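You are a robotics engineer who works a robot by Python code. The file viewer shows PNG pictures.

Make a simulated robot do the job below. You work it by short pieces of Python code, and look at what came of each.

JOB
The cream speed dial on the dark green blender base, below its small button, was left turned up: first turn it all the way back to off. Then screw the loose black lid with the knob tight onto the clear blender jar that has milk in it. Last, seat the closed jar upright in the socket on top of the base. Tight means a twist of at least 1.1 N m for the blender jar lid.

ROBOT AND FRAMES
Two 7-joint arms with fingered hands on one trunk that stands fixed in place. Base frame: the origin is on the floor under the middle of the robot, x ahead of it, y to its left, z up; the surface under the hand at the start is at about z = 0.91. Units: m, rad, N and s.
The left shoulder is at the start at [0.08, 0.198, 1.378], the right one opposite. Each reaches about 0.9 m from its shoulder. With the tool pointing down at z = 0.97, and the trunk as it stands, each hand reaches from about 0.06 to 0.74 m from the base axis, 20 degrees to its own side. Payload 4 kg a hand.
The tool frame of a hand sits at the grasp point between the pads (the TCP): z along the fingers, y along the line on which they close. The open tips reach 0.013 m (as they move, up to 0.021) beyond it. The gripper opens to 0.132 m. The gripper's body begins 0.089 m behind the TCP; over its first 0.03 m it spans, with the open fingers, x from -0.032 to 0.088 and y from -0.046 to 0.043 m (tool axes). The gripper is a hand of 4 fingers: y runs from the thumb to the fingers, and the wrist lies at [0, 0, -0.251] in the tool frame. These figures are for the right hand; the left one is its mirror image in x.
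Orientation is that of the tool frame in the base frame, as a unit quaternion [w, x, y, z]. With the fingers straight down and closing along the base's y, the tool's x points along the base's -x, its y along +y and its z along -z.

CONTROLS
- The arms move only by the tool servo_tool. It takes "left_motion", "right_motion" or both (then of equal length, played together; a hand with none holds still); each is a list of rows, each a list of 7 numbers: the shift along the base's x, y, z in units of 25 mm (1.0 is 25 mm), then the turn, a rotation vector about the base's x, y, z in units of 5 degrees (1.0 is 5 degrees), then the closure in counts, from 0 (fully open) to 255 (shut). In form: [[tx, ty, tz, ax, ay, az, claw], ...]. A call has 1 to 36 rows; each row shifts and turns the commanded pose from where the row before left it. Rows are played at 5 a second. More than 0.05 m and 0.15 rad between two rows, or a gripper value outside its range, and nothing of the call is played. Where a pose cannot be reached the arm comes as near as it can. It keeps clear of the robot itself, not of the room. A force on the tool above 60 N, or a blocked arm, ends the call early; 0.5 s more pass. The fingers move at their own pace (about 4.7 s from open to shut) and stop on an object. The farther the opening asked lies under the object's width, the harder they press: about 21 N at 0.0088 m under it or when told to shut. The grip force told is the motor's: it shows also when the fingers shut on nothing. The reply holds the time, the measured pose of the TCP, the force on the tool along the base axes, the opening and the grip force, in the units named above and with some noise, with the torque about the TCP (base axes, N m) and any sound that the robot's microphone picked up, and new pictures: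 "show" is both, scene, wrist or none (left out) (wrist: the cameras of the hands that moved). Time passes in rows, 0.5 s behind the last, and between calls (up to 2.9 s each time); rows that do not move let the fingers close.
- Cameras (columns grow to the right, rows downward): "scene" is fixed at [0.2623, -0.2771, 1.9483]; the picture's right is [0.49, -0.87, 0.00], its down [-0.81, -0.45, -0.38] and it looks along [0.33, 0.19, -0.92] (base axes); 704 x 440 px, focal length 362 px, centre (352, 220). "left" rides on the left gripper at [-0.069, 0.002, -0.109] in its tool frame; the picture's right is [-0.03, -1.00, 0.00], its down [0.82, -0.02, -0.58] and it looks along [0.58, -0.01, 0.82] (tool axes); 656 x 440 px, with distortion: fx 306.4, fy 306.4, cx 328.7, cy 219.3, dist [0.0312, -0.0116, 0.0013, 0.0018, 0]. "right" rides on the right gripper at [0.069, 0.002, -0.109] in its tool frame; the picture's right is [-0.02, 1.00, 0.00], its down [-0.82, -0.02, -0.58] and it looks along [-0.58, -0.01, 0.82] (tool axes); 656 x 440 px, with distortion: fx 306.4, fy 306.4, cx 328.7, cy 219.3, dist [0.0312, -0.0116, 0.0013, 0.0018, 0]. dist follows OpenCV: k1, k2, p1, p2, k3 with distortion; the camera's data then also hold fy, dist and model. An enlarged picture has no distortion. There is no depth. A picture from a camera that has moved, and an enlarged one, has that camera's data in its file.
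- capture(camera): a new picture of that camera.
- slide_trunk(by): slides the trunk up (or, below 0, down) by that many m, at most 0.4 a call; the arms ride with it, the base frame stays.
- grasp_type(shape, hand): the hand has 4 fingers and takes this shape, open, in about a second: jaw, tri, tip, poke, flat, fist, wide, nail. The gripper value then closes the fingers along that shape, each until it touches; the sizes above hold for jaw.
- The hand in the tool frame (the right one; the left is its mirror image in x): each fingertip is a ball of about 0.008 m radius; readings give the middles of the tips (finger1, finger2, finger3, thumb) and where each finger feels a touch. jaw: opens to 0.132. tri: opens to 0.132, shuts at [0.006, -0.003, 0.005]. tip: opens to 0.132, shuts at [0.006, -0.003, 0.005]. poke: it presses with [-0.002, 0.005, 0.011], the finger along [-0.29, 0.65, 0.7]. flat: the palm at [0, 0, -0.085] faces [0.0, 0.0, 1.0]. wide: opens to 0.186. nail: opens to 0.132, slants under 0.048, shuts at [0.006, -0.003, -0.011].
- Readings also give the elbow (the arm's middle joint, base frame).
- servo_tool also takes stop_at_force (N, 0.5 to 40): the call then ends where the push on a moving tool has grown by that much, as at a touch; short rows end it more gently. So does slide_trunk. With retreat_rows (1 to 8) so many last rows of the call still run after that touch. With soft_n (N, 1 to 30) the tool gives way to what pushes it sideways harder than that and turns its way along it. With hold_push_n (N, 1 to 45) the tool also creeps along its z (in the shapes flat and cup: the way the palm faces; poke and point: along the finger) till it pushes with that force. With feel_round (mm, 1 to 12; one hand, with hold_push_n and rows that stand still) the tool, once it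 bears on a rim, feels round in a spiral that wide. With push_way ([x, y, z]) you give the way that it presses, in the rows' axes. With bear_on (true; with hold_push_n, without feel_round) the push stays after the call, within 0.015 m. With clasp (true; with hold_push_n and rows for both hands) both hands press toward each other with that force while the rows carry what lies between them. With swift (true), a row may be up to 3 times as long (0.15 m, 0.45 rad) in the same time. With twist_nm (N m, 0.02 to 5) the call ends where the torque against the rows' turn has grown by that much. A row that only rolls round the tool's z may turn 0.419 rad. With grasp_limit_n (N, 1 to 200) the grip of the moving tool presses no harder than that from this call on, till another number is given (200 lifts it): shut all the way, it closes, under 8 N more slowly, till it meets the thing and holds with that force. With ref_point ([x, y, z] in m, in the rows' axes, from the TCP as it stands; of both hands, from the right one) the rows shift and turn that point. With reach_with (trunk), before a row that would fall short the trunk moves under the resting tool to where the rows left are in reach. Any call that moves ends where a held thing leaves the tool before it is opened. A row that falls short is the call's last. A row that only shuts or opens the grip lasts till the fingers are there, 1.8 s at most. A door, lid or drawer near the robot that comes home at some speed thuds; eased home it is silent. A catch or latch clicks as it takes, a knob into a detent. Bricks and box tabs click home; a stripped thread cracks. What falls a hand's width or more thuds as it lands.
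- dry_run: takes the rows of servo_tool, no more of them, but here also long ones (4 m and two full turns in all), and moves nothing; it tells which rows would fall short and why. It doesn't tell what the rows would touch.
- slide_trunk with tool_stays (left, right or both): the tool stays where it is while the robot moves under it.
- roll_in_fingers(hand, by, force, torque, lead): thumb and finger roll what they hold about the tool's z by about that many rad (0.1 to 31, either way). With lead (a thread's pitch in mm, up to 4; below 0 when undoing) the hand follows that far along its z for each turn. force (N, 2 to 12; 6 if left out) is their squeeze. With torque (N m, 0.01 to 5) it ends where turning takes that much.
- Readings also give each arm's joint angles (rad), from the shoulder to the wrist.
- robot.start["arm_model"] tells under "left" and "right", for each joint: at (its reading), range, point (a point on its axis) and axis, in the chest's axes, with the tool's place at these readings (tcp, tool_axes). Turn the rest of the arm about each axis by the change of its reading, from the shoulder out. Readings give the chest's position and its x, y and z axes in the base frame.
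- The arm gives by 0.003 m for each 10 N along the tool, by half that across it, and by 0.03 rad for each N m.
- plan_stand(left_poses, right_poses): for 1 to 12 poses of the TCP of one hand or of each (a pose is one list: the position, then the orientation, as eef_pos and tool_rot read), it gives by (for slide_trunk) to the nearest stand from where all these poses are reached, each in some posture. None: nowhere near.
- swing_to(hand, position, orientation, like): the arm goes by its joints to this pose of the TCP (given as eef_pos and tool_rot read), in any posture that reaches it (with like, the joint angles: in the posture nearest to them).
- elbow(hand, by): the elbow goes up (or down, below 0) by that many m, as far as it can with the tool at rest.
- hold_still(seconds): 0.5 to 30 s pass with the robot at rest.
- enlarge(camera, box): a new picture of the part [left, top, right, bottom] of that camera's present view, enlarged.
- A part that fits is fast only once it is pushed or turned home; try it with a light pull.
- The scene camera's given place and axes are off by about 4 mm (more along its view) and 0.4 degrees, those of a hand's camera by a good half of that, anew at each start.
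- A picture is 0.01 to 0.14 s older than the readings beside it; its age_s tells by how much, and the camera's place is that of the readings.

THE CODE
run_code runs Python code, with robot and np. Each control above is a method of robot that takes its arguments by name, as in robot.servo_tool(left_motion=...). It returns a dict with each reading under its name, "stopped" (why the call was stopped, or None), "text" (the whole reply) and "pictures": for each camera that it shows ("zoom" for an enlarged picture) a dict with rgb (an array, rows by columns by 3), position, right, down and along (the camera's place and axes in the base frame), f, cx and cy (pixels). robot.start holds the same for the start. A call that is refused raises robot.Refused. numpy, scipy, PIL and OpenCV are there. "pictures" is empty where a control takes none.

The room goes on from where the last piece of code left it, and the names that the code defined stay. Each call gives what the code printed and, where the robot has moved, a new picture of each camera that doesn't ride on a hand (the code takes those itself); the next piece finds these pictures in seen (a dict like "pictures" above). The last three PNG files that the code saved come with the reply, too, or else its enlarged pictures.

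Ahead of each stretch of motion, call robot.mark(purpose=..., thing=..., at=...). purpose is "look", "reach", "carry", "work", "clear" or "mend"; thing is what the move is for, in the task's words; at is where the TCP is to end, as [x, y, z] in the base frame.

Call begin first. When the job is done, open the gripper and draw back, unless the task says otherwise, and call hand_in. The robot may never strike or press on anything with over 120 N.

Request:
begin()

```text
The code runs in /workdir/runs/start0.
time: 0.0
left_eef_pos: [0.6323, 0.0798, 1.2269]
left_tool_rot: [-0.001, 0.0, 1.0, 0.001]
left_wrist_force: [-0.2, -0.1, -0.1]
left_wrist_torque: [0.03, 0.0, 0.02]
left_width: 0.1315
left_grip_force: 0.0
left_shape: jaw
left_fingertips: [[-0.018, 0.074, 0.0045], [0.0175, 0.075, 0.0051], [0.018, -0.0735, 0.0049], [-0.0181, -0.0746, 0.0052]]
left_joint angles: [-0.216, 0.867, 1.147, 0.042, 1.894, 2.808, -2.602]
left_elbow: [0.3389, 0.1424, 1.3738]
right_eef_pos: [0.6825, -0.1967, 1.1037]
right_tool_rot: [0.001, 0.001, 1.0, 0.001]
right_wrist_force: [-0.8, -0.6, 0.6]
right_wrist_torque: [0.03, 0.04, 0.03]
right_width: 0.132
right_grip_force: 0.0
right_shape: jaw
right_fingertips: [[0.0177, 0.0745, 0.005], [-0.0175, 0.0736, 0.005], [-0.0184, -0.0739, 0.0045], [0.0173, -0.0741, 0.0047]]
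right_joint angles: [0.0, 0.853, 0.492, 0.661, 2.032, 2.656, 0.461]
right_elbow: [0.379, -0.1979, 1.2639]
trunk travel left (down, up): [-0.787, 0.053]
chest position: [0.0132, -0.0002, 1.3785]
chest axes: [[1.0, 0.0002, -0.0097], [-0.0002, 1.0, 0.0003], [0.0097, -0.0003, 1.0]]
at 0 s; pictures: scene
```

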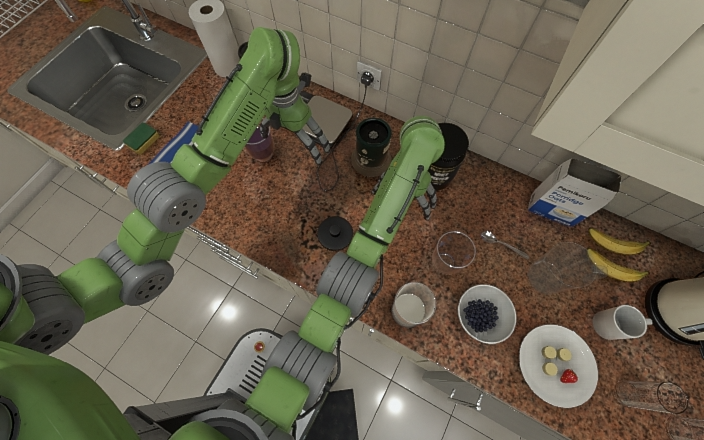

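```python
from PIL import Image
import json
def save(p,name):
    Image.fromarray(p['rgb']).save(name)
print(robot.start.keys())
print(robot.start['arm_model'])
r=robot.enlarge(camera='scene',box=[290,90,470,270])
z1=r['pictures']['zoom']; save(z1,'z1.png'); print({k:v for k,v in z1.items() if k!='rgb'}, z1['rgb'].shape)
r=robot.capture(camera='left'); L0=r['pictures']['left']; save(L0,'l0.png'); print({k:v for k,v in L0.items() if k!='rgb'})
r=robot.capture(camera='right'); R0=r['pictures']['right']; save(R0,'r0.png'); print({k:v for k,v in R0.items() if k!='rgb'})
```

```text
dict_keys(['stopped', 'text', 'time', 'left_eef_pos', 'left_tool_rot', 'left_wrist_force', 'left_wrist_torque', 'left_width', 'left_grip_force', 'left_shape', 'left_fingertips', 'left_joint angles', 'left_elbow', 'right_eef_pos', 'right_tool_rot', 'right_wrist_force', 'right_wrist_torque', 'right_width', 'right_grip_force', 'right_shape', 'right_fingertips', 'right_joint angles', 'right_elbow', 'trunk travel left (down, up)', 'chest position', 'chest axes', 'pictures', 'arm_model'])
{'left': {'at': [-0.2159, 0.86795, 1.14581, 0.04189, 1.89316, 2.80876, -2.60211], 'range': [[-1.8675, 1.8675], [-1.15192, 2.16421], [-0.45379, 1.65806], [0.03491, 2.56563], [-2.86234, 2.86234], [-2.86234, 2.86234], [-3.00197, 3.00197]], 'point': [[0.0657, 0.198, 0.1], [0.0667, 0.1979, 0.0], [0.1929, 0.1705, -0.1074], [0.325, 0.1413, -0.0015], [0.4256, 0.1192, 0.0131], [0.604, 0.0799, 0.1115], [0.6053, 0.0798, 0.0416]], 'axis': [[-0.0097, 0.0003, 1.0], [-0.2143, -0.9768, -0.0018], [-0.2143, -0.9768, -0.0018], [-0.2143, -0.9768, -0.0018], [-0.8596, 0.1894, -0.4745], [-0.7521, 0.4449, 0.4861], [-0.0184, 0.0007, 0.9998]], 'slides': [False, False, False, False, False, False, False], 'tcp': [0.6086, 0.0797, -0.1398], 'tool_axes':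 [[-0.9998, -0.0003, -0.0183], [-0.0003, 1.0, -0.0007], [0.0184, -0.0007, -0.9998]]}, 'right': {'at': [-0.00017, 0.85382, 0.49148, 0.66235, 2.03209, 2.65691, 0.46129], 'range': [[-1.8675, 1.8675], [-1.15192, 2.16421], [-0.45379, 1.65806], [0.03491, 2.56563], [-2.86234, 2.86234], [-2.86234, 2.86234], [-3.00197, 3.00197]], 'point': [[0.0657, -0.1971, 0.1001], [0.0667, -0.1971, 0.0001], [0.1943, -0.1971, -0.109], [0.3661, -0.1971, -0.1098], [0.4697, -0.1971, -0.1001], [0.6569, -0.197, -0.0105], [0.6583, -0.1969, -0.0805]], 'axis': [[0.0097, -0.0003, -1.0], [0.0001, -1.0, 0.0003], [0.0001, -1.0, 0.0003], [0.0001, -1.0, 0.0003], [0.9019, 0.0002, 0.4319], [0.786, 0.3853, -0.4835], [0.0205, 0.0017, -0.9998]], 'slides': [False, False, False, False, False, False, False], 'tcp': [0.662, -0.1966, -0.2618], 'tool_axes': [[-0.9998, 0.0012, -0.0205], [0.0012, 1.0, 0.0017], [0.0205, 0.0017, -0.9998]]}}
{'position': array([ 0.2623, -0.2771,  1.9483]), 'right': array([ 0.4857, -0.8741,  0.    ]), 'down': array([-0.808 , -0.449 , -0.3815]), 'along': array([ 0.3335,  0.1853, -0.9244]), 'f': 885.8, 'cx': 283.6, 'cy': 317.8, 'age_s': 0.079} (440, 704, 3)
{'position': array([0.7012, 0.0814, 1.3344]), 'right': array([ 0.0254, -0.9997,  0.    ]), 'down': array([-0.8162, -0.0208,  0.5774]), 'along': array([-0.5772, -0.0146, -0.8165]), 'f': 306.4, 'cx': 328.7, 'cy': 219.3, 'fy': 306.4, 'dist': array([ 0.0312, -0.0116,  0.0013,  0.0018,  0.    ]), 'model': 'radial', 'age_s': 0.081}
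{'position': array([ 0.6141, -0.1959,  1.2133]), 'right': array([0.0256, 0.9997, 0.0035]), 'down': array([ 0.8159, -0.0228,  0.5779]), 'along': array([ 0.5777, -0.012 , -0.8162]), 'f': 306.4, 'cx': 328.7, 'cy': 219.3, 'fy': 306.4, 'dist': array([ 0.0312, -0.0116,  0.0013,  0.0018,  0.    ]), 'model': 'radial', 'age_s': 0.101}
at 0 s; pictures: z1.png, l0.png, r0.png
```

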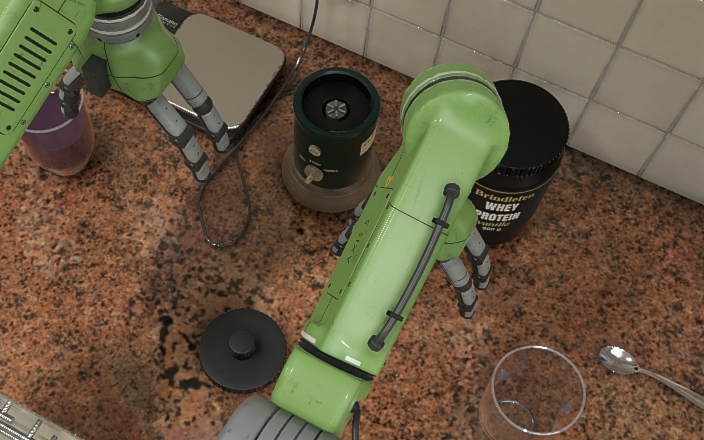

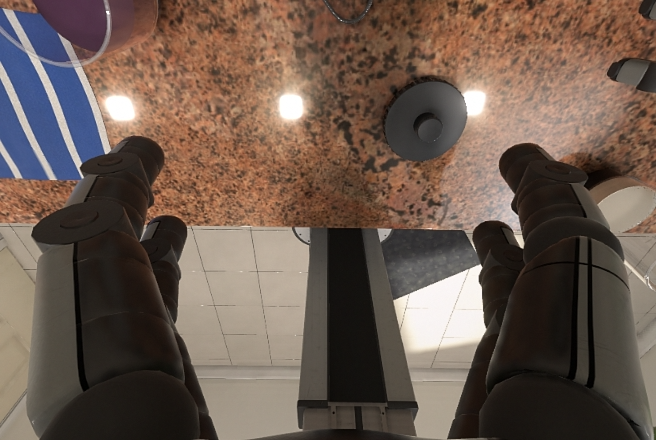

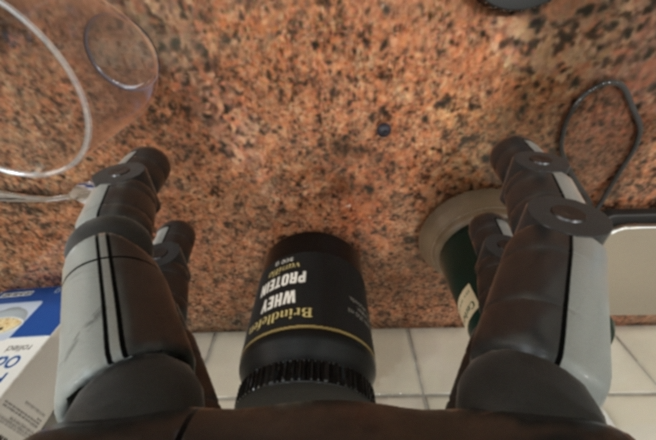

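```python
def zoom(cam,box,name):
    r=robot.enlarge(camera=cam,box=box); z=r['pictures']['zoom']; save(z,name)
    print(name,{k:(np.round(v,4).tolist() if isinstance(v,np.ndarray) else v) for k,v in z.items() if k!='rgb'})
    return z
zb=zoom('scene',[315,110,427,180],'zb.png')
zj=zoom('scene',[360,268,472,338],'zj.png')
zl=zoom('scene',[280,198,392,268],'zl.png')
```

```text
zb.png {'position': [0.2623, -0.2771, 1.9483], 'right': [0.4857, -0.8741, 0.0], 'down': [-0.808, -0.449, -0.3815], 'along': [0.3335, 0.1853, -0.9244], 'f': 2277.8, 'cx': 232.6, 'cy': 691.4, 'age_s': 0.079}
zj.png {'position': [0.2623, -0.2771, 1.9483], 'right': [0.4857, -0.8741, 0.0], 'down': [-0.808, -0.449, -0.3815], 'along': [0.3335, 0.1853, -0.9244], 'f': 2277.8, 'cx': -50.3, 'cy': -301.7, 'age_s': 0.079}
zl.png {'position': [0.2623, -0.2771, 1.9483], 'right': [0.4857, -0.8741, 0.0], 'down': [-0.808, -0.449, -0.3815], 'along': [0.3335, 0.1853, -0.9244], 'f': 2277.8, 'cx': 452.6, 'cy': 138.3, 'age_s': 0.079}
at 0 s; pictures: zb.png, zj.png, zl.png
```

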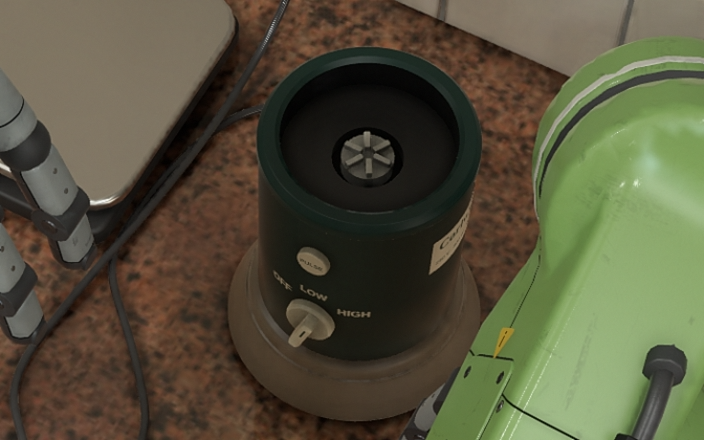

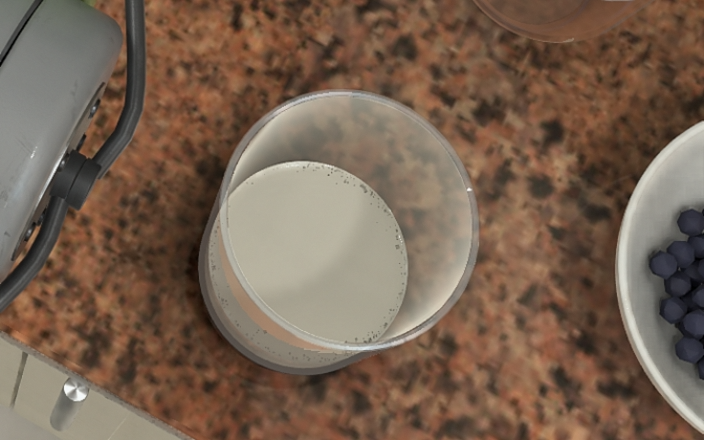

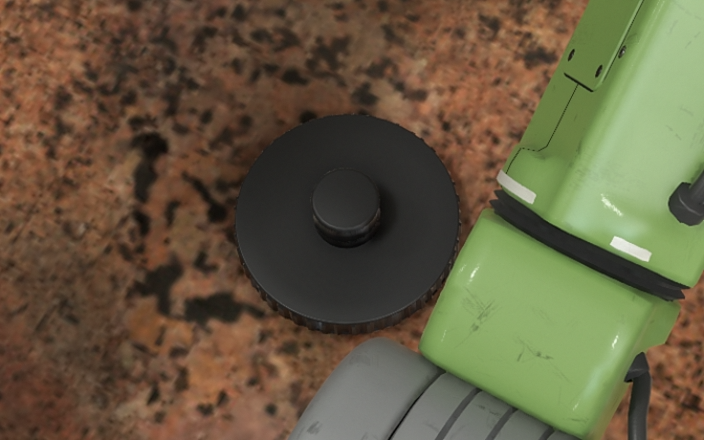

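```python
zd=zoom('scene',[346,146,386,171],'zd.png')
zLl=zoom('left',[350,65,510,172],'zLl.png')
zLj=zoom('left',[496,140,656,247],'zLj.png')
```

```text
zd.png {'position': [0.2623, -0.2771, 1.9483], 'right': [0.4857, -0.8741, 0.0], 'down': [-0.808, -0.449, -0.3815], 'along': [0.3335, 0.1853, -0.9244], 'f': 5798.0, 'cx': 128.0, 'cy': 1204.0, 'age_s': 0.079}
zLl.png {'position': [0.7012, 0.0814, 1.3344], 'right': [0.0254, -0.9997, 0.0], 'down': [-0.8162, -0.0208, 0.5774], 'along': [-0.5772, -0.0146, -0.8165], 'f': 1272.7, 'cx': -87.5, 'cy': 637.9, 'age_s': 0.081}
zLj.png {'position': [0.7012, 0.0814, 1.3344], 'right': [0.0254, -0.9997, 0.0], 'down': [-0.8162, -0.0208, 0.5774], 'along': [-0.5772, -0.0146, -0.8165], 'f': 1284.3, 'cx': -687.3, 'cy': 329.3, 'age_s': 0.081}
at 0 s; pictures: zd.png, zLl.png, zLj.png
```

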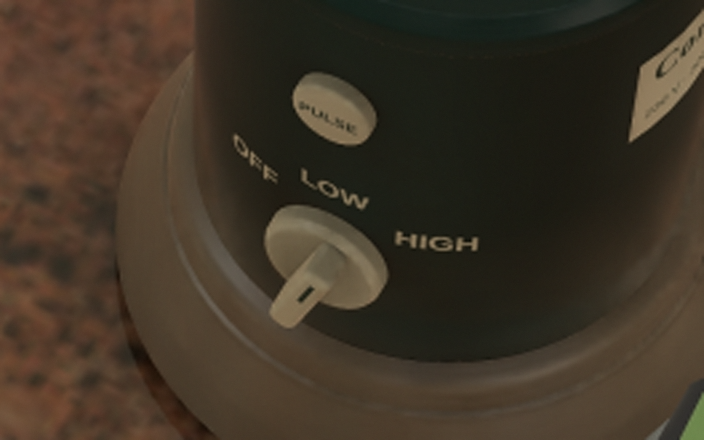

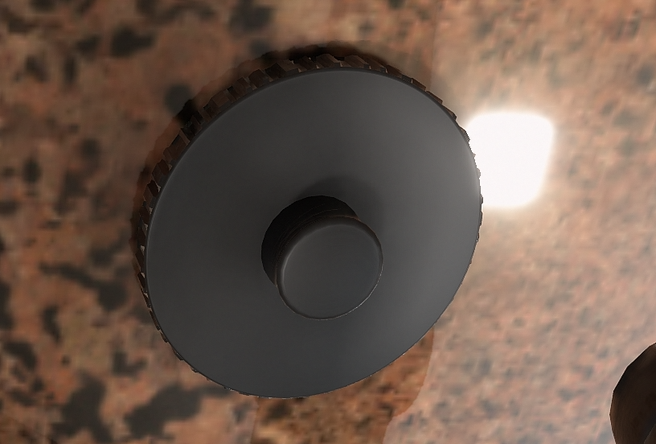

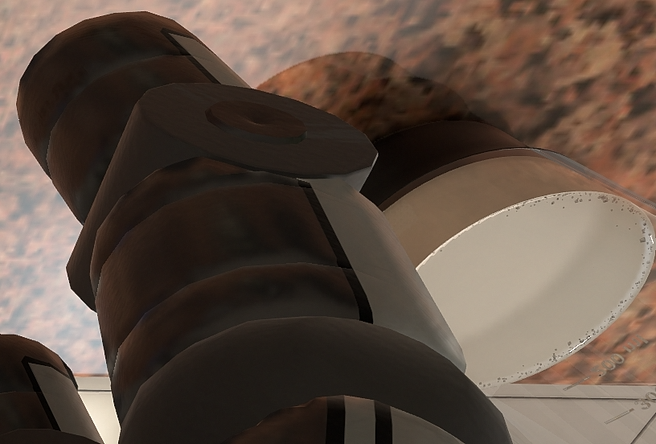

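```python
import cv2
from scipy.optimize import least_squares
from scipy.spatial.transform import Rotation as Rot
def ray(p,u,v):
    if 'dist' in p and p.get('dist') is not None:
        K=np.array([[p['f'],0,p['cx']],[0,p.get('fy',p['f']),p['cy']],[0,0,1]])
        x,y=cv2.undistortPoints(np.array([[[u,v]]],float),K,np.array(p['dist']))[0,0]
    else:
        x=(u-p['cx'])/p['f']; y=(v-p['cy'])/p['f']
    d=np.array(p['along'])+x*np.array(p['right'])+y*np.array(p['down'])
    return np.array(p['position']),d/np.linalg.norm(d)
def onz(p,u,v,z):
    o,d=ray(p,u,v); return o+d*(z-o[2])/d[2]
def proj(p,X):
    X=np.atleast_2d(X)-np.array(p['position'])
    x=X@p['right']/(X@p['along']); y=X@p['down']/(X@p['along'])
    if 'dist' in p and p.get('dist') is not None:
        k1,k2,p1,p2,k3=p['dist']; r2=x*x+y*y; c=1+k1*r2+k2*r2**2+k3*r2**3
        x,y=x*c+2*p1*x*y+p2*(r2+2*x*x), y*c+p1*(r2+2*y*y)+2*p2*x*y
    return np.stack([p['cx']+p['f']*x,p['cy']+p.get('fy',p['f'])*y],1)
def tri(*obs):
    A=np.zeros((3,3));b=np.zeros(3);rs=[]
    for p,u,v in obs:
        o,d=ray(p,u,v);M=np.eye(3)-np.outer(d,d);A+=M;b+=M@o;rs.append((o,M))
    X=np.linalg.solve(A,b)
    return X,[round(float(np.linalg.norm(M@(X-o))),4) for o,M in rs]
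def circ(p,pts,z):
    P=np.array([onz(p,u,v,z)[:2] for u,v in pts])
    A=np.c_[2*P,np.ones(len(P))]; s=np.linalg.lstsq(A,(P**2).sum(1),rcond=None)[0]
    r=np.sqrt(s[2]+s[0]**2+s[1]**2)
    return np.round([s[0],s[1],z,r,np.std(np.linalg.norm(P-s[:2],axis=1))],4)
np.set_printoptions(suppress=True,precision=4,linewidth=160)
S0=robot.start['pictures']['scene']
print('knob top',tri((zl,345.5,199),(zLl,331,269)))
print('blot on counter',tri((zl,150,148),(zLl,0,0)) )
lidS=[(236,217),(347,114),(457,219),(350,323),(268,143),(425,143),(270,294),(425,295)]
lidL=[(148,250),(335,69),(481,190),(275,396),(200,135),(440,105),(420,325),(175,345)]
for z in [0.92,0.925,0.93,0.935,0.94]:
    print(circ(zl,lidS,z),circ(zLl,lidL,z))
knS=[(313,200),(345,169),(378,199),(346,229)]
knL=[(279,275),(338,218),(383,262),(325,319)]
for z in [0.94,0.95,0.96]:
    print('knob',circ(zl,knS,z),circ(zLl,knL,z))
rim=[(220,215),(345,90),(479,222),(352,351),(255,128),(440,128),(260,312),(440,315)]
bot=[(199,265),(300,375),(225,335),(260,364),(345,365)]
milk=[(305,161),(408,262),(230,195),(375,190),(385,332)]
for z in [0.91,0.92,0.93,0.94]: print('jar bot',circ(zj,bot,z))
for z in [0.96,0.98,1.0]: print('milk',circ(zj,milk,z))
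for z in [1.04,1.06,1.08,1.1,1.12]: print('jar rim',circ(zj,rim,z))
bb=[(228,305),(350,421),(260,382),(400,413),(245,250)]
bt=[(257,140),(370,46),(482,142),(368,236),(290,72),(450,75),(290,208),(448,208)]
bi=[(279,135),(370,62),(460,138),(368,210)]
for z in [0.91,0.92]: print('base bot',circ(zb,bb,z))
for z in [1.02,1.04,1.06,1.08]: print('base top',circ(zb,bt,z),circ(zb,bi,z))
print('cord',tri((z1,215,246),(L0,348,22),(R0,612,81)))
```

```text
knob top (array([ 0.5713, -0.0491,  0.9516]), [0.001, 0.001])
blot on counter (array([0.6047, 0.0678, 0.8167]), [0.0277, 0.0277])
[ 0.573  -0.0462  0.92    0.0538  0.0006] [ 0.5698 -0.052   0.92    0.053   0.001 ]
[ 0.5715 -0.0474  0.925   0.0535  0.0006] [ 0.5714 -0.0503  0.925   0.0524  0.001 ]
[ 0.5699 -0.0485  0.93    0.0532  0.0006] [ 0.573  -0.0487  0.93    0.0518  0.001 ]
[ 0.5684 -0.0496  0.935   0.053   0.0006] [ 0.5745 -0.0471  0.935   0.0511  0.001 ]
[ 0.5669 -0.0507  0.94    0.0527  0.0006] [ 0.5761 -0.0455  0.94    0.0505  0.0009]
knob [ 0.5743 -0.0457  0.94    0.0153  0.0001] [ 0.5678 -0.0538  0.94    0.0162  0.    ]
knob [ 0.5712 -0.048   0.95    0.0152  0.0001] [ 0.5712 -0.0504  0.95    0.0158  0.    ]
knob [ 0.5681 -0.0503  0.96    0.015   0.0001] [ 0.5745 -0.0469  0.96    0.0153  0.    ]
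jar bot [ 0.4707 -0.3398  0.91    0.0445  0.0002]
jar bot [ 0.4687 -0.3392  0.92    0.0441  0.0002]
jar bot [ 0.4667 -0.3386  0.93    0.0436  0.0002]
jar bot [ 0.4647 -0.338   0.94    0.0432  0.0002]
milk [ 0.4667 -0.3385  0.96    0.0424  0.0001]
milk [ 0.4626 -0.3372  0.98    0.0415  0.0001]
milk [ 0.4584 -0.336   1.      0.0407  0.0001]
jar rim [ 0.4731 -0.3403  1.04    0.051   0.0008]
jar rim [ 0.4684 -0.3389  1.06    0.0499  0.0008]
jar rim [ 0.4638 -0.3375  1.08    0.0487  0.0008]
jar rim [ 0.4592 -0.3361  1.1     0.0476  0.0008]
jar rim [ 0.4545 -0.3348  1.12    0.0465  0.0008]
base bot [ 0.861  -0.0188  0.91    0.068   0.0005]
base bot [ 0.8552 -0.0213  0.92    0.0674  0.0005]
base top [ 0.8857 -0.0072  1.02    0.0555  0.0005] [ 0.8878 -0.0063  1.02    0.044   0.0003]
base top [ 0.8722 -0.013   1.04    0.0543  0.0005] [ 0.8743 -0.0121  1.04    0.0431  0.0003]
base top [ 0.8588 -0.0188  1.06    0.0531  0.0005] [ 0.8609 -0.018   1.06    0.0421  0.0003]
base top [ 0.8454 -0.0246  1.08    0.0519  0.0005] [ 0.8474 -0.0238  1.08    0.0412  0.0003]
cord (array([0.6818, 0.0589, 0.911 ]), [0.0001, 0.0001, 0.0])
at 0 s; pictures: none, as the robot has not moved
```

```python
zRb=zoom('right',[400,170,640,331],'zRb.png')
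def oncyl(p,u,v,c,r):
    o,d=ray(p,u,v); oc=o[:2]-np.array(c); a=d[:2]@d[:2]; b=2*oc@d[:2]; cc=oc@oc-r*r
    t=(-b-np.sqrt(b*b-4*a*cc))/(2*a); X=o+t*d
    return X,np.degrees(np.arctan2(X[1]-c[1],X[0]-c[0]))%360
C=(0.859,-0.019)
print('pulse face',oncyl(zd,332,113,C,0.057))
print('LOW',oncyl(zd,334,189,C,0.0535))
print('OFF',oncyl(zd,254,159,C,0.0535))
print('HIGH',oncyl(zd,437,241,C,0.0535))
print('disc face',oncyl(zd,323,264,C,0.058))
for r_ in [0.07,0.075,0.08]: print('fin end',r_,oncyl(zd,297,304,C,r_))
im=Image.fromarray(zd['rgb']).crop((220,160,440,350)).resize((880,760),Image.BICUBIC)
im=Image.fromarray(np.clip(np.array(im).astype(float)*1.8,0,255).astype(np.uint8)); im.save('zd2.png')
zw=zoom('scene',[330,200,560,344],'zw.png')
```

```text
zRb.png {'position': [0.6141, -0.1959, 1.2133], 'right': [0.0256, 0.9997, 0.0035], 'down': [0.8159, -0.0228, 0.5779], 'along': [0.5777, -0.012, -0.8162], 'f': 849.8, 'cx': -191.5, 'cy': 136.3, 'age_s': 0.101}
pulse face (array([ 0.802 , -0.0204,  1.0328]), np.float64(181.43667989070892))
LOW (array([ 0.8055, -0.0201,  1.0018]), np.float64(181.2047265190113))
OFF (array([ 0.8085, -0.0013,  0.9939]), np.float64(160.7223511431563))
HIGH (array([ 0.81  , -0.0404,  0.9929]), np.float64(203.61785030700102))
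disc face (array([ 0.801 , -0.0209,  0.9819]), np.float64(181.8438321072684))
fin end 0.07 (array([ 0.789 , -0.0215,  0.985 ]), np.float64(182.08363073741597))
fin end 0.075 (array([ 0.7842, -0.0239,  0.9939]), np.float64(183.75754907970855))
fin end 0.08 (array([ 0.7793, -0.0263,  1.0027]), np.float64(185.20603336311632))
zw.png {'position': [0.2623, -0.2771, 1.9483], 'right': [0.4857, -0.8741, 0.0], 'down': [-0.808, -0.449, -0.3815], 'along': [0.3335, 0.1853, -0.9244], 'f': 1107.3, 'cx': 67.8, 'cy': 61.1, 'age_s': 0.079}
at 0 s; pictures: zRb.png, zd2.png, zw.png
```

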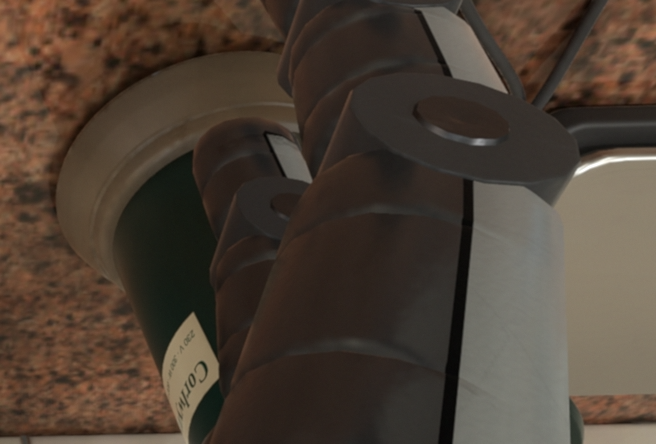

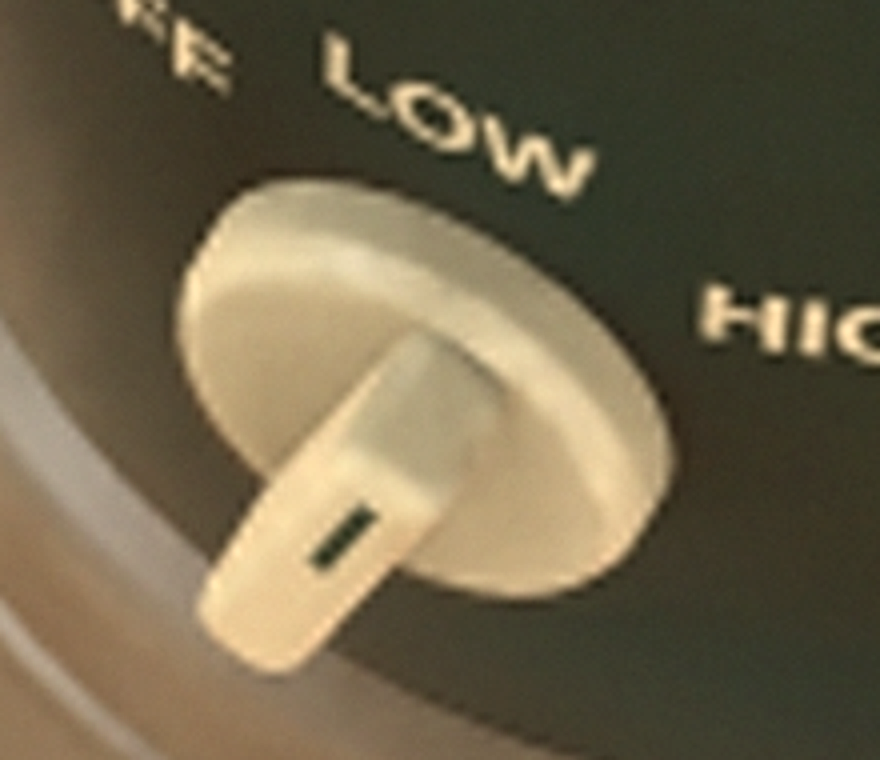

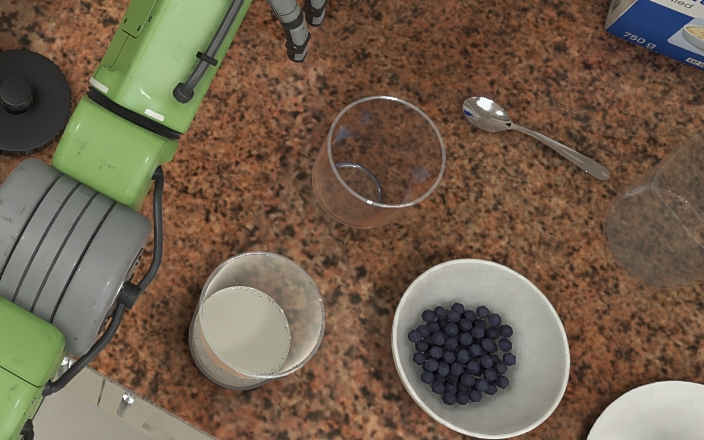

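```python
AM=robot.start['arm_model']
st=robot.start
def q2R(q): return Rot.from_quat([q[1],q[2],q[3],q[0]])
def R2q(R):
    q=R.as_quat(); return [float(q[3]),float(q[0]),float(q[1]),float(q[2])]
def fk(h,q,chest=None):
    m=AM[h]; R=np.eye(3); t=np.zeros(3); pts=[]
    for i in range(7):
        a=np.array(m['axis'][i]); p=np.array(m['point'][i]); pts.append(R@p+t)
        Ri=Rot.from_rotvec(a/np.linalg.norm(a)*(q[i]-m['at'][i])).as_matrix()
        t=R@(p-Ri@p)+t; R=R@Ri
    CA=np.array(st['chest axes']).T; cp=np.array(st['chest position']) if chest is None else np.array([0.0132,-0.0002,chest])
    return CA@(R@np.array(m['tcp'])+t)+cp, Rot.from_matrix(CA@R@np.array(m['tool_axes']).T), np.array([CA@p+cp for p in pts])
def ik(h,P,R,q0,chest=None):
    rg=np.array(AM[h]['range']); q0=np.clip(q0,rg[:,0]+1e-3,rg[:,1]-1e-3)
    def f(q):
        p,r,_=fk(h,q,chest); return np.r_[(p-P)*10,(r*R.inv()).as_rotvec()*2,(q-q0)*0.01]
    s=least_squares(f,q0,bounds=(rg[:,0],rg[:,1])); e=f(s.x)
    return s.x,round(np.linalg.norm(e[:3])/10,4),round(np.linalg.norm(e[3:6])/2,4)
DOWN=Rot.from_matrix(np.array([[-1,0,0],[0,1,0],[0,0,-1]]).T)
def down(yaw): return Rot.from_euler('z',yaw,degrees=True)*DOWN
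def side(yaw,pitch=0,roll=0): # fingers along yaw, pitched down by pitch; left camera up at roll 0
    return Rot.from_euler('z',yaw,degrees=True)*Rot.from_euler('x',roll,degrees=True)*Rot.from_euler('y',-(90-pitch),degrees=True)*DOWN
qL=np.array(st['left_joint angles']); qR=np.array(st['right_joint angles'])
print(fk('left',qL)[0],fk('right',qR)[0])
q=qL
for P,R in [([0.66,0.05,1.15],side(0,65)),([0.69,0.02,1.08],side(0,40)),([0.72,-0.01,1.01],side(0,20)),([0.79,-0.02,0.981],side(1.5,10)),([0.79,-0.02,0.981],side(1.5,0)),([0.79,-0.02,0.981],side(1.5,0,-70))]:
    q,e1,e2=ik('left',np.array(P),R,q); print('L',P,q,e1,e2)
for ch in [1.3785,1.43]:
  for yaw in [-45,-60,-75]:
    q_,e1,e2=ik('left',np.array([0.468,-0.339,1.0]),side(yaw),q,ch); print('Ljar',ch,yaw,q_,e1,e2, fk('left',q_,ch)[2][[3,5]].ravel())
  for z in [1.07,1.1,1.13]:
    q_,e1,e2=ik('right',np.array([0.468,-0.339,z]),down(150),np.r_[qR[:6],-2.4],ch); print('Rjar',ch,z,q_,e1,e2, fk('right',q_,ch)[2][[2,3,5]].ravel())
  q_,e1,e2=ik('right',np.array([0.571,-0.049,0.925]),down(90),np.r_[qR[:6],-1],ch); print('Rlid',ch,q_,e1,e2)
  q_,e1,e2=ik('left',np.array([0.859,-0.019,1.13]),side(-20),q,ch); print('Lseat',ch,q_,e1,e2)
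```

```text
[0.6204 0.0796 1.2328] [ 0.6724 -0.1969  1.1096]
L [0.66, 0.05, 1.15] [-0.3023  0.3417  1.0707  0.7825  2.2245  2.2187 -2.11  ] 0.0 0.0001
L [0.69, 0.02, 1.08] [-0.4025  0.0627  0.8494  1.1274  2.399   1.4528 -1.6086] 0.0 0.0001
L [0.72, -0.01, 1.01] [-0.4752  0.1249  0.4882  1.08    2.1692  0.7716 -0.943 ] 0.0 0.0001
L [0.79, -0.02, 0.981] [-0.4516  0.6139  0.0063  0.7365  1.3967  0.5446 -0.0094] 0.0 0.0002
L [0.79, -0.02, 0.981] [-0.4551  0.8714 -0.1971  0.3888  0.6141  0.7954  0.6697] 0.0001 0.0006
L [0.79, -0.02, 0.981] [-0.4551  0.8816 -0.2092  0.3861  0.6088  0.7995  1.8956] 0.0001 0.0003
Ljar 1.3785 -45 [-1.0411 -0.0699  0.8453  0.5269  0.6693  0.4265  0.7205] 0.0 0.0002 [ 0.1463  0.0842  1.1157  0.2902 -0.1613  1.    ]
Ljar 1.3785 -60 [-0.8829 -0.0842  0.8464  0.5456 -0.6578  0.3576  2.0266] 0.0 0.0002 [ 0.1611  0.099   1.114   0.3423 -0.1214  0.9999]
Ljar 1.3785 -75 [-0.7385  0.0706  1.0177  0.0349 -1.193   0.8257  2.1992] 0.0 0.0001 [ 0.211   0.0784  1.1644  0.4029 -0.0962  0.9999]
Rjar 1.3785 1.07 [ 0.3503 -0.2698  1.5913  0.7392  1.8448  2.8623 -2.6942] 0.0 0.0 [ 0.0379 -0.1819  1.2161  0.1992 -0.2408  1.2095  0.468  -0.339   1.3214]
Rjar 1.3785 1.1 [ 0.3503 -0.2603  1.6581  0.6973  1.8448  2.8623 -2.6942] 0.0097 0.0342 [ 0.0393 -0.1824  1.2157  0.2006 -0.2414  1.2222  0.4657 -0.3382  1.3438]
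Rjar 1.3785 1.13 [ 0.3503 -0.2449  1.6581  0.7401  1.8448  2.8623 -2.6942] 0.0241 0.0925 [ 0.0417 -0.1833  1.215   0.2028 -0.2422  1.2242  0.4609 -0.3364  1.362 ]
Rlid 1.3785 [-0.2931  0.4066  0.3662  1.0716  2.2751  2.3381 -0.5733] 0.0 0.0
Lseat 1.3785 [-0.2368  0.619   0.6925  0.0349 -0.5418  0.2897  1.9543] 0.0 0.0002
Ljar 1.43 -45 [-1.0412  0.1984  0.2383  0.8226  0.5881  0.4634  0.7882] 0.0 0.0001 [ 0.149   0.0797  1.1278  0.2902 -0.1613  1.    ]
Ljar 1.43 -60 [-0.8829  0.1931  0.2199  0.8552 -0.608   0.3971  1.9532] 0.0 0.0002 [ 0.1641  0.0953  1.1252  0.3423 -0.1214  0.9999]
Ljar 1.43 -75 [-0.7386  0.2623  0.6624  0.0761 -1.1124  0.9133  2.03  ] 0.0 0.0001 [ 0.2273  0.0636  1.1948  0.4029 -0.0962  0.9999]
Rjar 1.43 1.07 [ 0.3503 -0.2194  1.2558  1.0194  1.8641  2.8418 -2.6749] 0.0 0.0 [ 0.0456 -0.1847  1.2655  0.1986 -0.2406  1.211   0.468  -0.339   1.3214]
Rjar 1.43 1.1 [ 0.3503 -0.2569  1.4559  0.8618  1.8448  2.8623 -2.6942] 0.0 0.0 [ 0.0399 -0.1826  1.267   0.1992 -0.2408  1.2395  0.468  -0.339   1.3514]
Rjar 1.43 1.13 [ 0.3503 -0.2705  1.6414  0.6899  1.8448  2.8623 -2.6942] 0.0 0.0 [ 0.0378 -0.1819  1.2676  0.1992 -0.2408  1.2695  0.468  -0.339   1.3814]
Rlid 1.43 [-0.2931  0.4252  0.2818  0.9951  2.4223  2.104  -0.4262] 0.0 0.0
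Lseat 1.43 [-0.2368  0.8033  0.3491  0.0349 -0.41    0.4618  1.725 ] 0.0 0.0001
at 0 s; pictures: none, as the robot has not moved
```

```python
_fk=fk
def fk(h,q,chest=None):
    p,R,pts=_fk(h,q,chest); CA=np.array(st['chest axes']).T
    return CA@p, Rot.from_matrix(CA)*R, pts@CA.T
print(fk('left',qL)[0],fk('right',qR)[0])
def ring(c,z,r,n=72):
    a=np.linspace(0,2*np.pi,n); return np.c_[c[0]+r*np.cos(a),c[1]+r*np.sin(a),np.full(n,z)]
def overlay(p,curves,name,gain=1.0,scale=1):
    im=np.clip(p['rgb'].astype(float)*gain,0,255).astype(np.uint8)
    im=cv2.resize(im,None,fx=scale,fy=scale,interpolation=cv2.INTER_CUBIC)
    cols=[(255,0,0),(0,255,0),(0,128,255),(255,255,0),(255,0,255),(0,255,255)]
    for i,cv in enumerate(curves):
        for u,v in proj(p,cv):
            if abs(u)<5000 and abs(v)<5000: cv2.circle(im,(int(round(u*scale)),int(round(v*scale))),1,cols[i%6],-1)
    Image.fromarray(im).save(name)
zLj2=zoom('left',[416,150,656,311],'zLj2.png')
J=(0.467,-0.3386)
overlay(zLj2,[ring(J,1.068,0.0494),ring(J,0.96,0.0424),ring(J,0.93,0.0436),ring(J,0.91,0.040)],'o1.png',1.3,2)
print(robot.plan_stand(right_poses=[[0.467,-0.339,1.11]+R2q(down(150)),[0.467,-0.339,1.07]+R2q(down(0))],left_poses=[[0.467,-0.339,1.0]+R2q(side(-50)),[0.79,-0.02,0.981]+R2q(side(1.5))])['text'])
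```

```text
[0.6323 0.0793 1.2268] [ 0.6832 -0.1971  1.103 ]
zLj2.png {'position': [0.7012, 0.0814, 1.3344], 'right': [0.0254, -0.9997, 0.0], 'down': [-0.8162, -0.0208, 0.5774], 'along': [-0.5772, -0.0146, -0.8165], 'f': 849.4, 'cx': -234.5, 'cy': 191.3, 'age_s': 0.081}
by: None
at 0 s; pictures: scene, zLj2.png, o1.png
```

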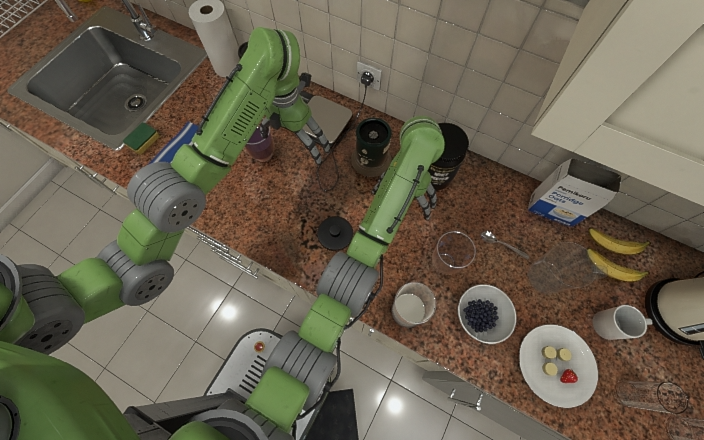

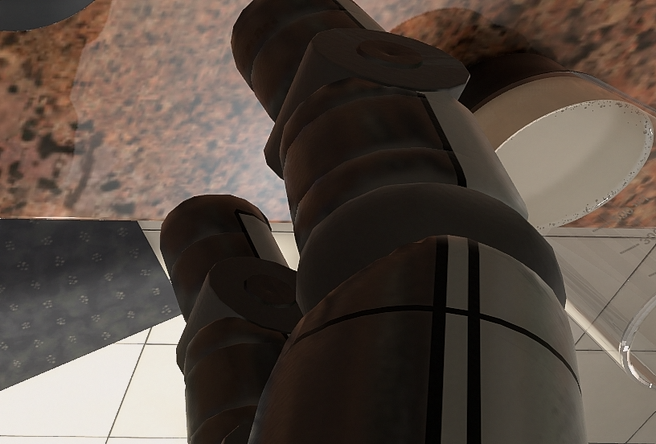

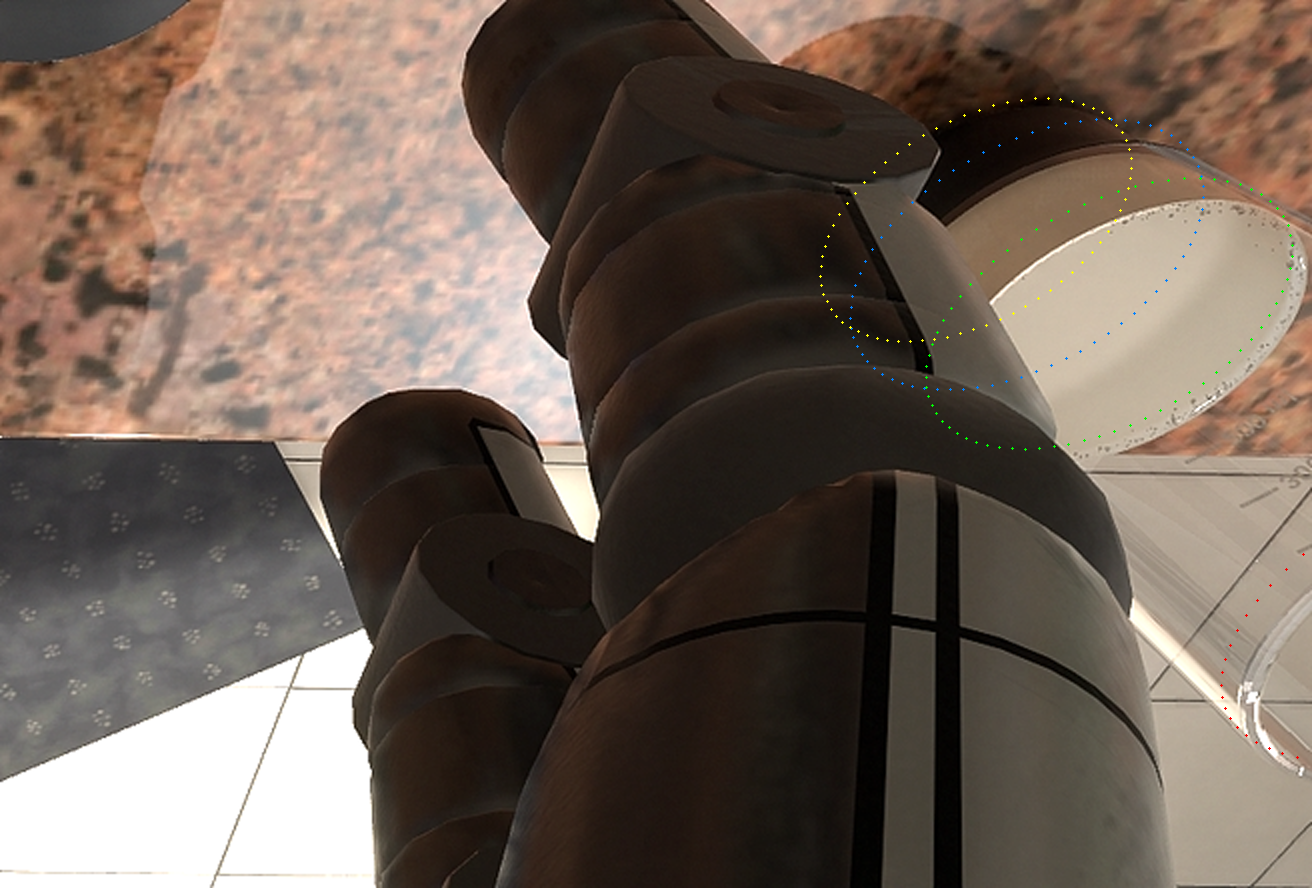

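```python
def fitring(obs,x0):
    def f(x):
        e=[]
        for p,pts in obs:
            c=proj(p,ring(x[:2],x[2],x[3],1440))
            dist=np.linalg.norm(np.array([x[0],x[1],x[2]])-p['position'])
            for u,v in pts:
                d=np.linalg.norm(c-[u,v],axis=1); i=int(np.argmin(d[:-1])); t=c[i+1]-c[i]; t/=np.linalg.norm(t)
                w=np.array([u,v])-c[i]; e.append((t[0]*w[1]-t[1]*w[0])/p['f']*dist)
        return np.array(e)
    s=least_squares(f,x0,diff_step=1e-4); return s.x,np.abs(s.fun).max()
rimL=[(619,352),(630,372),(651,387),(627,327),(652,300)]
print('rim',fitring([(zj,rim),(zLj2,rimL)],[0.467,-0.339,1.07,0.049]))
milkL=[(605,100),(654,135),(600,203),(545,228),(500,148),(550,114)]
print('milk',fitring([(zj,milk),(zLj2,milkL)],[0.467,-0.339,0.96,0.042]))
for z in [1.07,1.09,1.10,1.11,1.12]:
    print('R jar',z,robot.plan_stand(right_poses=[[0.466,-0.338,z]+R2q(down(100))])['text'])
for y in [-40,-50,-60,-70]:
    print('L jar',y,robot.plan_stand(left_poses=[[0.466,-0.338,1.0]+R2q(side(y))])['text'])
print('L dial',robot.plan_stand(left_poses=[[0.79,-0.02,0.981]+R2q(side(1.5))])['text'])
print('L seat',robot.plan_stand(left_poses=[[0.859,-0.02,1.13]+R2q(side(-20))])['text'])
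for c in [(0.5,-0.3),(0.55,-0.25),(0.57,-0.2)]:
    print(c,robot.plan_stand(right_poses=[[c[0],c[1],1.11]+R2q(down(100))],left_poses=[[c[0],c[1],1.0]+R2q(side(-50))])['text'])
```

```text
rim (array([ 0.4656, -0.3383,  1.0736,  0.0488]), np.float64(0.0018857188372008893))
milk (array([ 0.4664, -0.3384,  0.9671,  0.041 ]), np.float64(0.001553005086584353))
R jar 1.07 by: 0.0
R jar 1.09 by: None
R jar 1.1 by: None
R jar 1.11 by: None
R jar 1.12 by: None
L jar -40 by: -0.1
L jar -50 by: -0.1
L jar -60 by: -0.1
L jar -70 by: -0.1
L dial by: -0.3
L seat by: -0.2
(0.5, -0.3) by: None
(0.55, -0.25) by: 0.0
(0.57, -0.2) by: 0.0
at 0 s; pictures: scene
```

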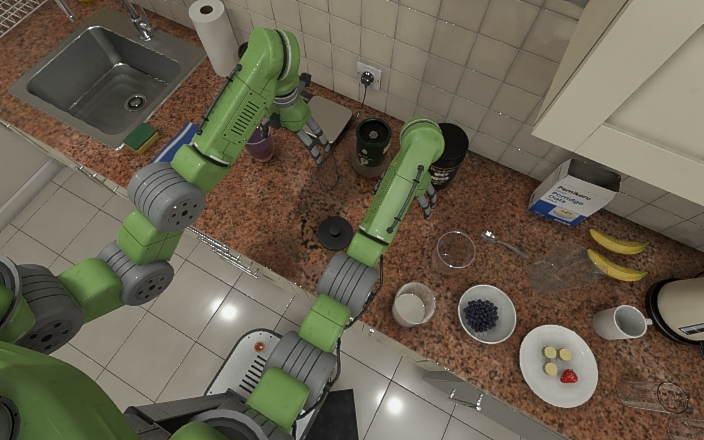

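```python
from scipy.interpolate import PchipInterpolator
from scipy.spatial.transform import Slerp
last=robot.start
def pose(h,r=None):
    r=last if r is None else r
    return np.array(r[h+'_eef_pos']),q2R(r[h+'_tool_rot'])
def rows_from(poses,claws):
    out=[]
    for i in range(1,len(poses)):
        dp=(poses[i][0]-poses[i-1][0])/0.025
        dr=np.degrees((poses[i][1]*poses[i-1][1].inv()).as_rotvec())/5
        out.append([float(x) for x in np.r_[dp,dr]]+[float(claws[i-1])])
    return out
def longrows(h,wps,claw=0):
    ps=[pose(h)]+[(np.array(p,float),R) for p,R in wps]
    return rows_from(ps,[claw]*len(wps))
def dry(**k):
    t=robot.dry_run(**k)['text']; print(t[:900]); print('--')
dry(left_motion=longrows('left',[([0.66,0.05,1.15],side(0,65)),([0.69,0.02,1.08],side(0,40)),([0.72,-0.01,1.01],side(0,20)),([0.795,-0.02,0.981],side(1.5,20)),([0.795,-0.02,0.981],side(1.5,10)),([0.795,-0.02,0.981],side(1.5,0)),([0.795,-0.02,0.981],side(1.5,0,-70))]))
dry(right_motion=longrows('right',[([0.571,-0.049,1.0],down(90)),([0.571,-0.049,0.925],down(90)),([0.55,-0.15,1.1],down(120)),([0.52,-0.27,1.11],down(150)),([0.466,-0.338,1.11],down(150)),([0.466,-0.338,1.09],down(150)),([0.466,-0.338,1.075],down(150))]))
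for ch in [1.3785,1.41,1.43]:
  for z in [1.08,1.1,1.11,1.12]:
    q_,e1,e2=ik('right',np.array([0.466,-0.338,z]),down(150),np.array([0.35,-0.2,1.4,0.8,1.9,2.6,-2.4]),ch); print('Rjar',ch,z,q_,e1,e2)
```

```text
every row is in reach
left fingertips at the last pose, as now bent (base frame): [[0.797, 0.022, 0.918], [0.798, -0.012, 0.906], [0.799, -0.062, 1.045], [0.798, -0.028, 1.057]]
--
right hand would fall short: row 5, 6 (row 5: joint 3, 6 at its end (1 is at the shoulder); short by 0.081 m and 0.0 rad; another posture of the arm reaches the last pose; with reach_with the robot looks for a place from which the rows are in reach)
right fingertips at the last pose, as now bent (base frame): [[0.444, -0.411, 1.071], [0.413, -0.393, 1.071], [0.486, -0.265, 1.071], [0.518, -0.283, 1.071]]
--
Rjar 1.3785 1.08 [ 0.3602 -0.3534  1.6581  0.7868  1.8484  2.8623 -2.7021] 0.0052 0.0215
Rjar 1.3785 1.1 [ 0.3604 -0.3555  1.6581  0.8318  1.8486  2.8623 -2.7021] 0.0144 0.0644
Rjar 1.3785 1.11 [ 0.3605 -0.357   1.6581  0.8554  1.8487  2.8623 -2.7021] 0.0187 0.0865
Rjar 1.3785 1.12 [ 0.3606 -0.3585  1.6581  0.8795  1.8488  2.8623 -2.702 ] 0.0228 0.1091
Rjar 1.41 1.08 [ 0.3602 -0.3745  1.6144  0.791   1.9733  2.726  -2.5773] 0.0 0.0
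Rjar 1.41 1.1 [ 0.3603 -0.3563  1.6581  0.7658  1.858   2.852  -2.6926] 0.0 0.0
Rjar 1.41 1.11 [ 0.3604 -0.3552  1.6581  0.7859  1.8484  2.8623 -2.7023] 0.0045 0.0188
Rjar 1.41 1.12 [ 0.3605 -0.3561  1.6581  0.8079  1.8485  2.8623 -2.7023] 0.0093 0.04
Rjar 1.43 1.08 [ 0.3602 -0.3685  1.5193  0.8645  2.0121  2.6816 -2.5385] 0.0 0.0
Rjar 1.43 1.1 [ 0.3603 -0.3756  1.6151  0.7915  1.9732  2.7261 -2.5776] 0.0 0.0
Rjar 1.43 1.11 [ 0.3604 -0.3749  1.6581  0.7567  1.9488  2.7534 -2.602 ] 0.0 0.0
Rjar 1.43 1.12 [ 0.3605 -0.3572  1.6581  0.767   1.8567  2.8534 -2.6941] 0.0 0.0
at 0 s; pictures: scene
```

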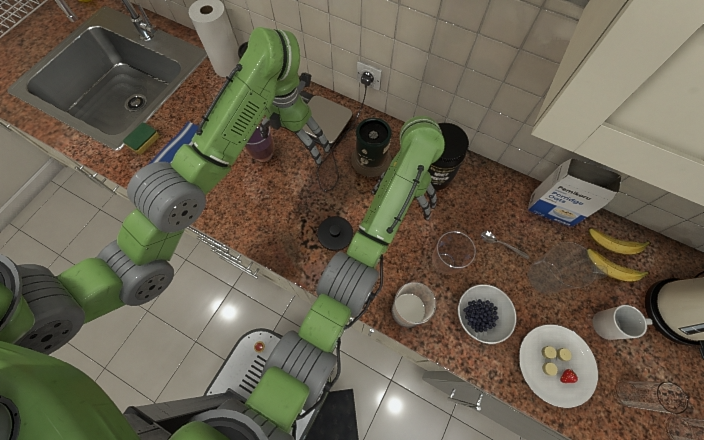

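```python
from scipy.interpolate import CubicSpline
def prof(n,a=0.3):
    t=np.linspace(0,1,401); v=np.minimum(1,np.minimum(t,1-t)/a); v=np.sin(v*np.pi/2)**1.0+0.02
    s=np.r_[0,np.cumsum((v[1:]+v[:-1])/2)]; s/=s[-1]
    return np.interp(np.linspace(0,1,n+1),t,s)
def path(h,wps,n,knots=None,a=0.3,start=None):
    ps=[pose(h) if start is None else start]+[(np.array(p,float),R) for p,R in wps]
    if knots is None:
        d=[np.hypot(np.linalg.norm(ps[i+1][0]-ps[i][0]),0.2*(ps[i+1][1]*ps[i][1].inv()).magnitude())+1e-6 for i in range(len(wps))]
        knots=np.r_[0,np.cumsum(d)]/sum(d)
    s=np.clip(prof(n,a),0,1); knots=np.array(knots,float); knots[-1]=1
    P=PchipInterpolator(knots,np.array([p for p,_ in ps]))(s)
    Rs=Slerp(knots,Rot.concatenate([R for _,R in ps]))(s)
    return [(P[i],Rs[i]) for i in range(n+1)]
def mk(h,wps,n,claw,**k):
    ps=path(h,wps,n,**k)
    cl=[claw]*n if np.isscalar(claw) else list(claw)
    rows=rows_from(ps,cl); A=np.array(rows)
    print(h,'max step %.3f m %.3f rad'%(np.linalg.norm(A[:,:3],axis=1).max()*0.025,np.radians(np.linalg.norm(A[:,3:6],axis=1).max()*5)))
    return rows
def show(r,hs=('left','right')):
    print('t',r['time'],'stopped:',r['stopped'])
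    for h in hs:
        print(h,'pos',r[h+'_eef_pos'],'rot',r[h+'_tool_rot'],'F',r[h+'_wrist_force'],'T',r[h+'_wrist_torque'],'w',r[h+'_width'],'g',r[h+'_grip_force'])
        print('   q',r[h+'_joint angles'],'tips',r[h+'_fingertips'])
    base=set(robot.start.keys())
    for k in r:
        if k not in base: print('  ',k,':',r[k])
    print('chest',r['chest position'])
def go(**k):
    global last
    r=robot.servo_tool(**k); last=r; show(r); return r
W=np.array([0.555,-0.225])
def u(yaw): return np.array([np.cos(np.radians(yaw)),np.sin(np.radians(yaw)),0])
Jp=np.array([0.466,-0.338,0.99])
Lw=[([0.69,0.09,1.13],side(-6,45)),([0.69,0.09,1.13],side(-6,45)),([0.71,0.04,1.06],side(-3,30)),([0.735,-0.022,0.97],side(1.5,15)),([0.785,-0.02,0.965],side(1.5,15)),([0.785,-0.036,0.975],side(1.5,15,-70)),([0.72,-0.036,0.985],side(0,12,-60)),([0.55,-0.08,1.0],side(-20,6,-25)),([0.45,-0.18,1.0],side(-42,3,-5)),(Jp-0.08*u(-52),side(-52)),(Jp,side(-52)),([W[0],W[1],0.99],side(-30))]
Rw=[([0.571,-0.049,1.0],down(95)),([0.571,-0.049,0.926],down(95)),([0.565,-0.1,1.05],down(135))]+[([W[0],W[1],1.125],down(188))]*9
dry(left_motion=longrows('left',Lw),right_motion=longrows('right',Rw))
q=qL
for P,R in Lw:
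    q,e1,e2=ik('left',np.array(P),R,q); print(np.array(P),q,e1,e2,fk('left',q)[2][3])
q=qR
for P,R in Rw[:4]:
    q,e1,e2=ik('right',np.array(P),R,q); print(np.array(P),q,e1,e2)
print('glass',circ(zw,[(328,150),(386,97),(445,155),(388,207)],1.04),'bottle',tri((z1,62,176),(L0,130,47)))
```

```text
every row is in reach
left fingertips at the last pose, as now bent (base frame): [[0.594, -0.164, 1.008], [0.594, -0.164, 0.972], [0.52, -0.292, 0.972], [0.52, -0.292, 1.008]]
right fingertips at the last pose, as now bent (base frame): [[0.582, -0.296, 1.121], [0.547, -0.301, 1.121], [0.526, -0.155, 1.121], [0.562, -0.149, 1.121]]
--
[0.69 0.09 1.13] [-0.2083  0.0196  1.0156  1.1909  2.5389  1.7235 -2.0165] 0.0 0.0001 [0.2536 0.1632 1.153 ]
[0.69 0.09 1.13] [-0.2083  0.0195  1.0156  1.191   2.539   1.7233 -2.0164] 0.0 0.0 [0.2535 0.1632 1.153 ]
[0.71 0.04 1.06] [-0.3493 -0.0377  0.7554  1.2449  2.5217  1.1124 -1.5338] 0.0 0.0 [0.2139 0.1526 1.1053]
[ 0.735 -0.022  0.97 ] [-0.5119  0.2662  0.2457  1.0224  1.8158  0.6647 -0.5066] 0.0 0.0001 [0.228  0.1202 1.085 ]
[ 0.785 -0.02   0.965] [-0.4599  0.5108  0.0997  0.8178  1.6967  0.5657 -0.3168] 0.0 0.0 [0.277  0.1052 1.1118]
[ 0.785 -0.036  0.975] [-0.378   0.5737 -0.1473  0.9436  0.8663  0.2282  1.843 ] 0.0001 0.0007 [0.2703 0.1261 1.0963]
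[ 0.72  -0.036  0.985] [-0.4558  0.0124  0.6336  0.7725  1.2982  0.3209  1.2002] 0.0 0.0002 [0.209  0.1394 1.0957]
[ 0.55 -0.08  1.  ] [-0.6708 -0.6909  1.131   0.9678  1.2329  0.3303  0.6412] 0.0 0.0001 [0.0884 0.1992 1.1112]
[ 0.45 -0.18  1.  ] [-0.8751 -0.6629  0.9228  1.1757  0.9464  0.1896  0.6229] 0.0 0.0001 [0.0741 0.2169 1.0919]
[ 0.4167 -0.275   0.99  ] [-1.0104 -0.3234  0.5918  1.1775  0.6184  0.192   0.8548] 0.0 0.0002 [0.1039 0.1755 1.0654]
[ 0.466 -0.338  0.99 ] [-0.9901  0.0264  0.4019  0.9993  0.4558  0.1968  1.0146] 0.0 0.0001 [0.1489 0.108  1.0709]
[ 0.555 -0.225  0.99 ] [-0.8757 -0.1608  0.7447  0.7776  0.9162  0.4765  0.4441] 0.0 0.0001 [0.1518 0.1239 1.0905]
[ 0.571 -0.049  1.   ] [-0.3007  0.2123  0.9505  0.7777  2.1502  2.5048 -0.7755] 0.0 0.0
[ 0.571 -0.049  0.926] [-0.3002  0.2259  0.7458  0.826   2.3356  2.2417 -0.5903] 0.0 0.0
[ 0.565 -0.1    1.05 ] [-0.2035  0.083   1.398   0.4551  2.1585  2.4952 -1.5631] 0.0 0.0
[ 0.555 -0.225  1.125] [ 0.0595  0.0895  1.6581  0.2931  1.9451  2.754  -2.9662] 0.0 0.0
glass [ 0.65   -0.3746  1.04    0.0498  0.0002] bottle (array([0.6556, 0.2801, 0.959 ]), [0.0104, 0.0104])
at 0 s; pictures: scene
```

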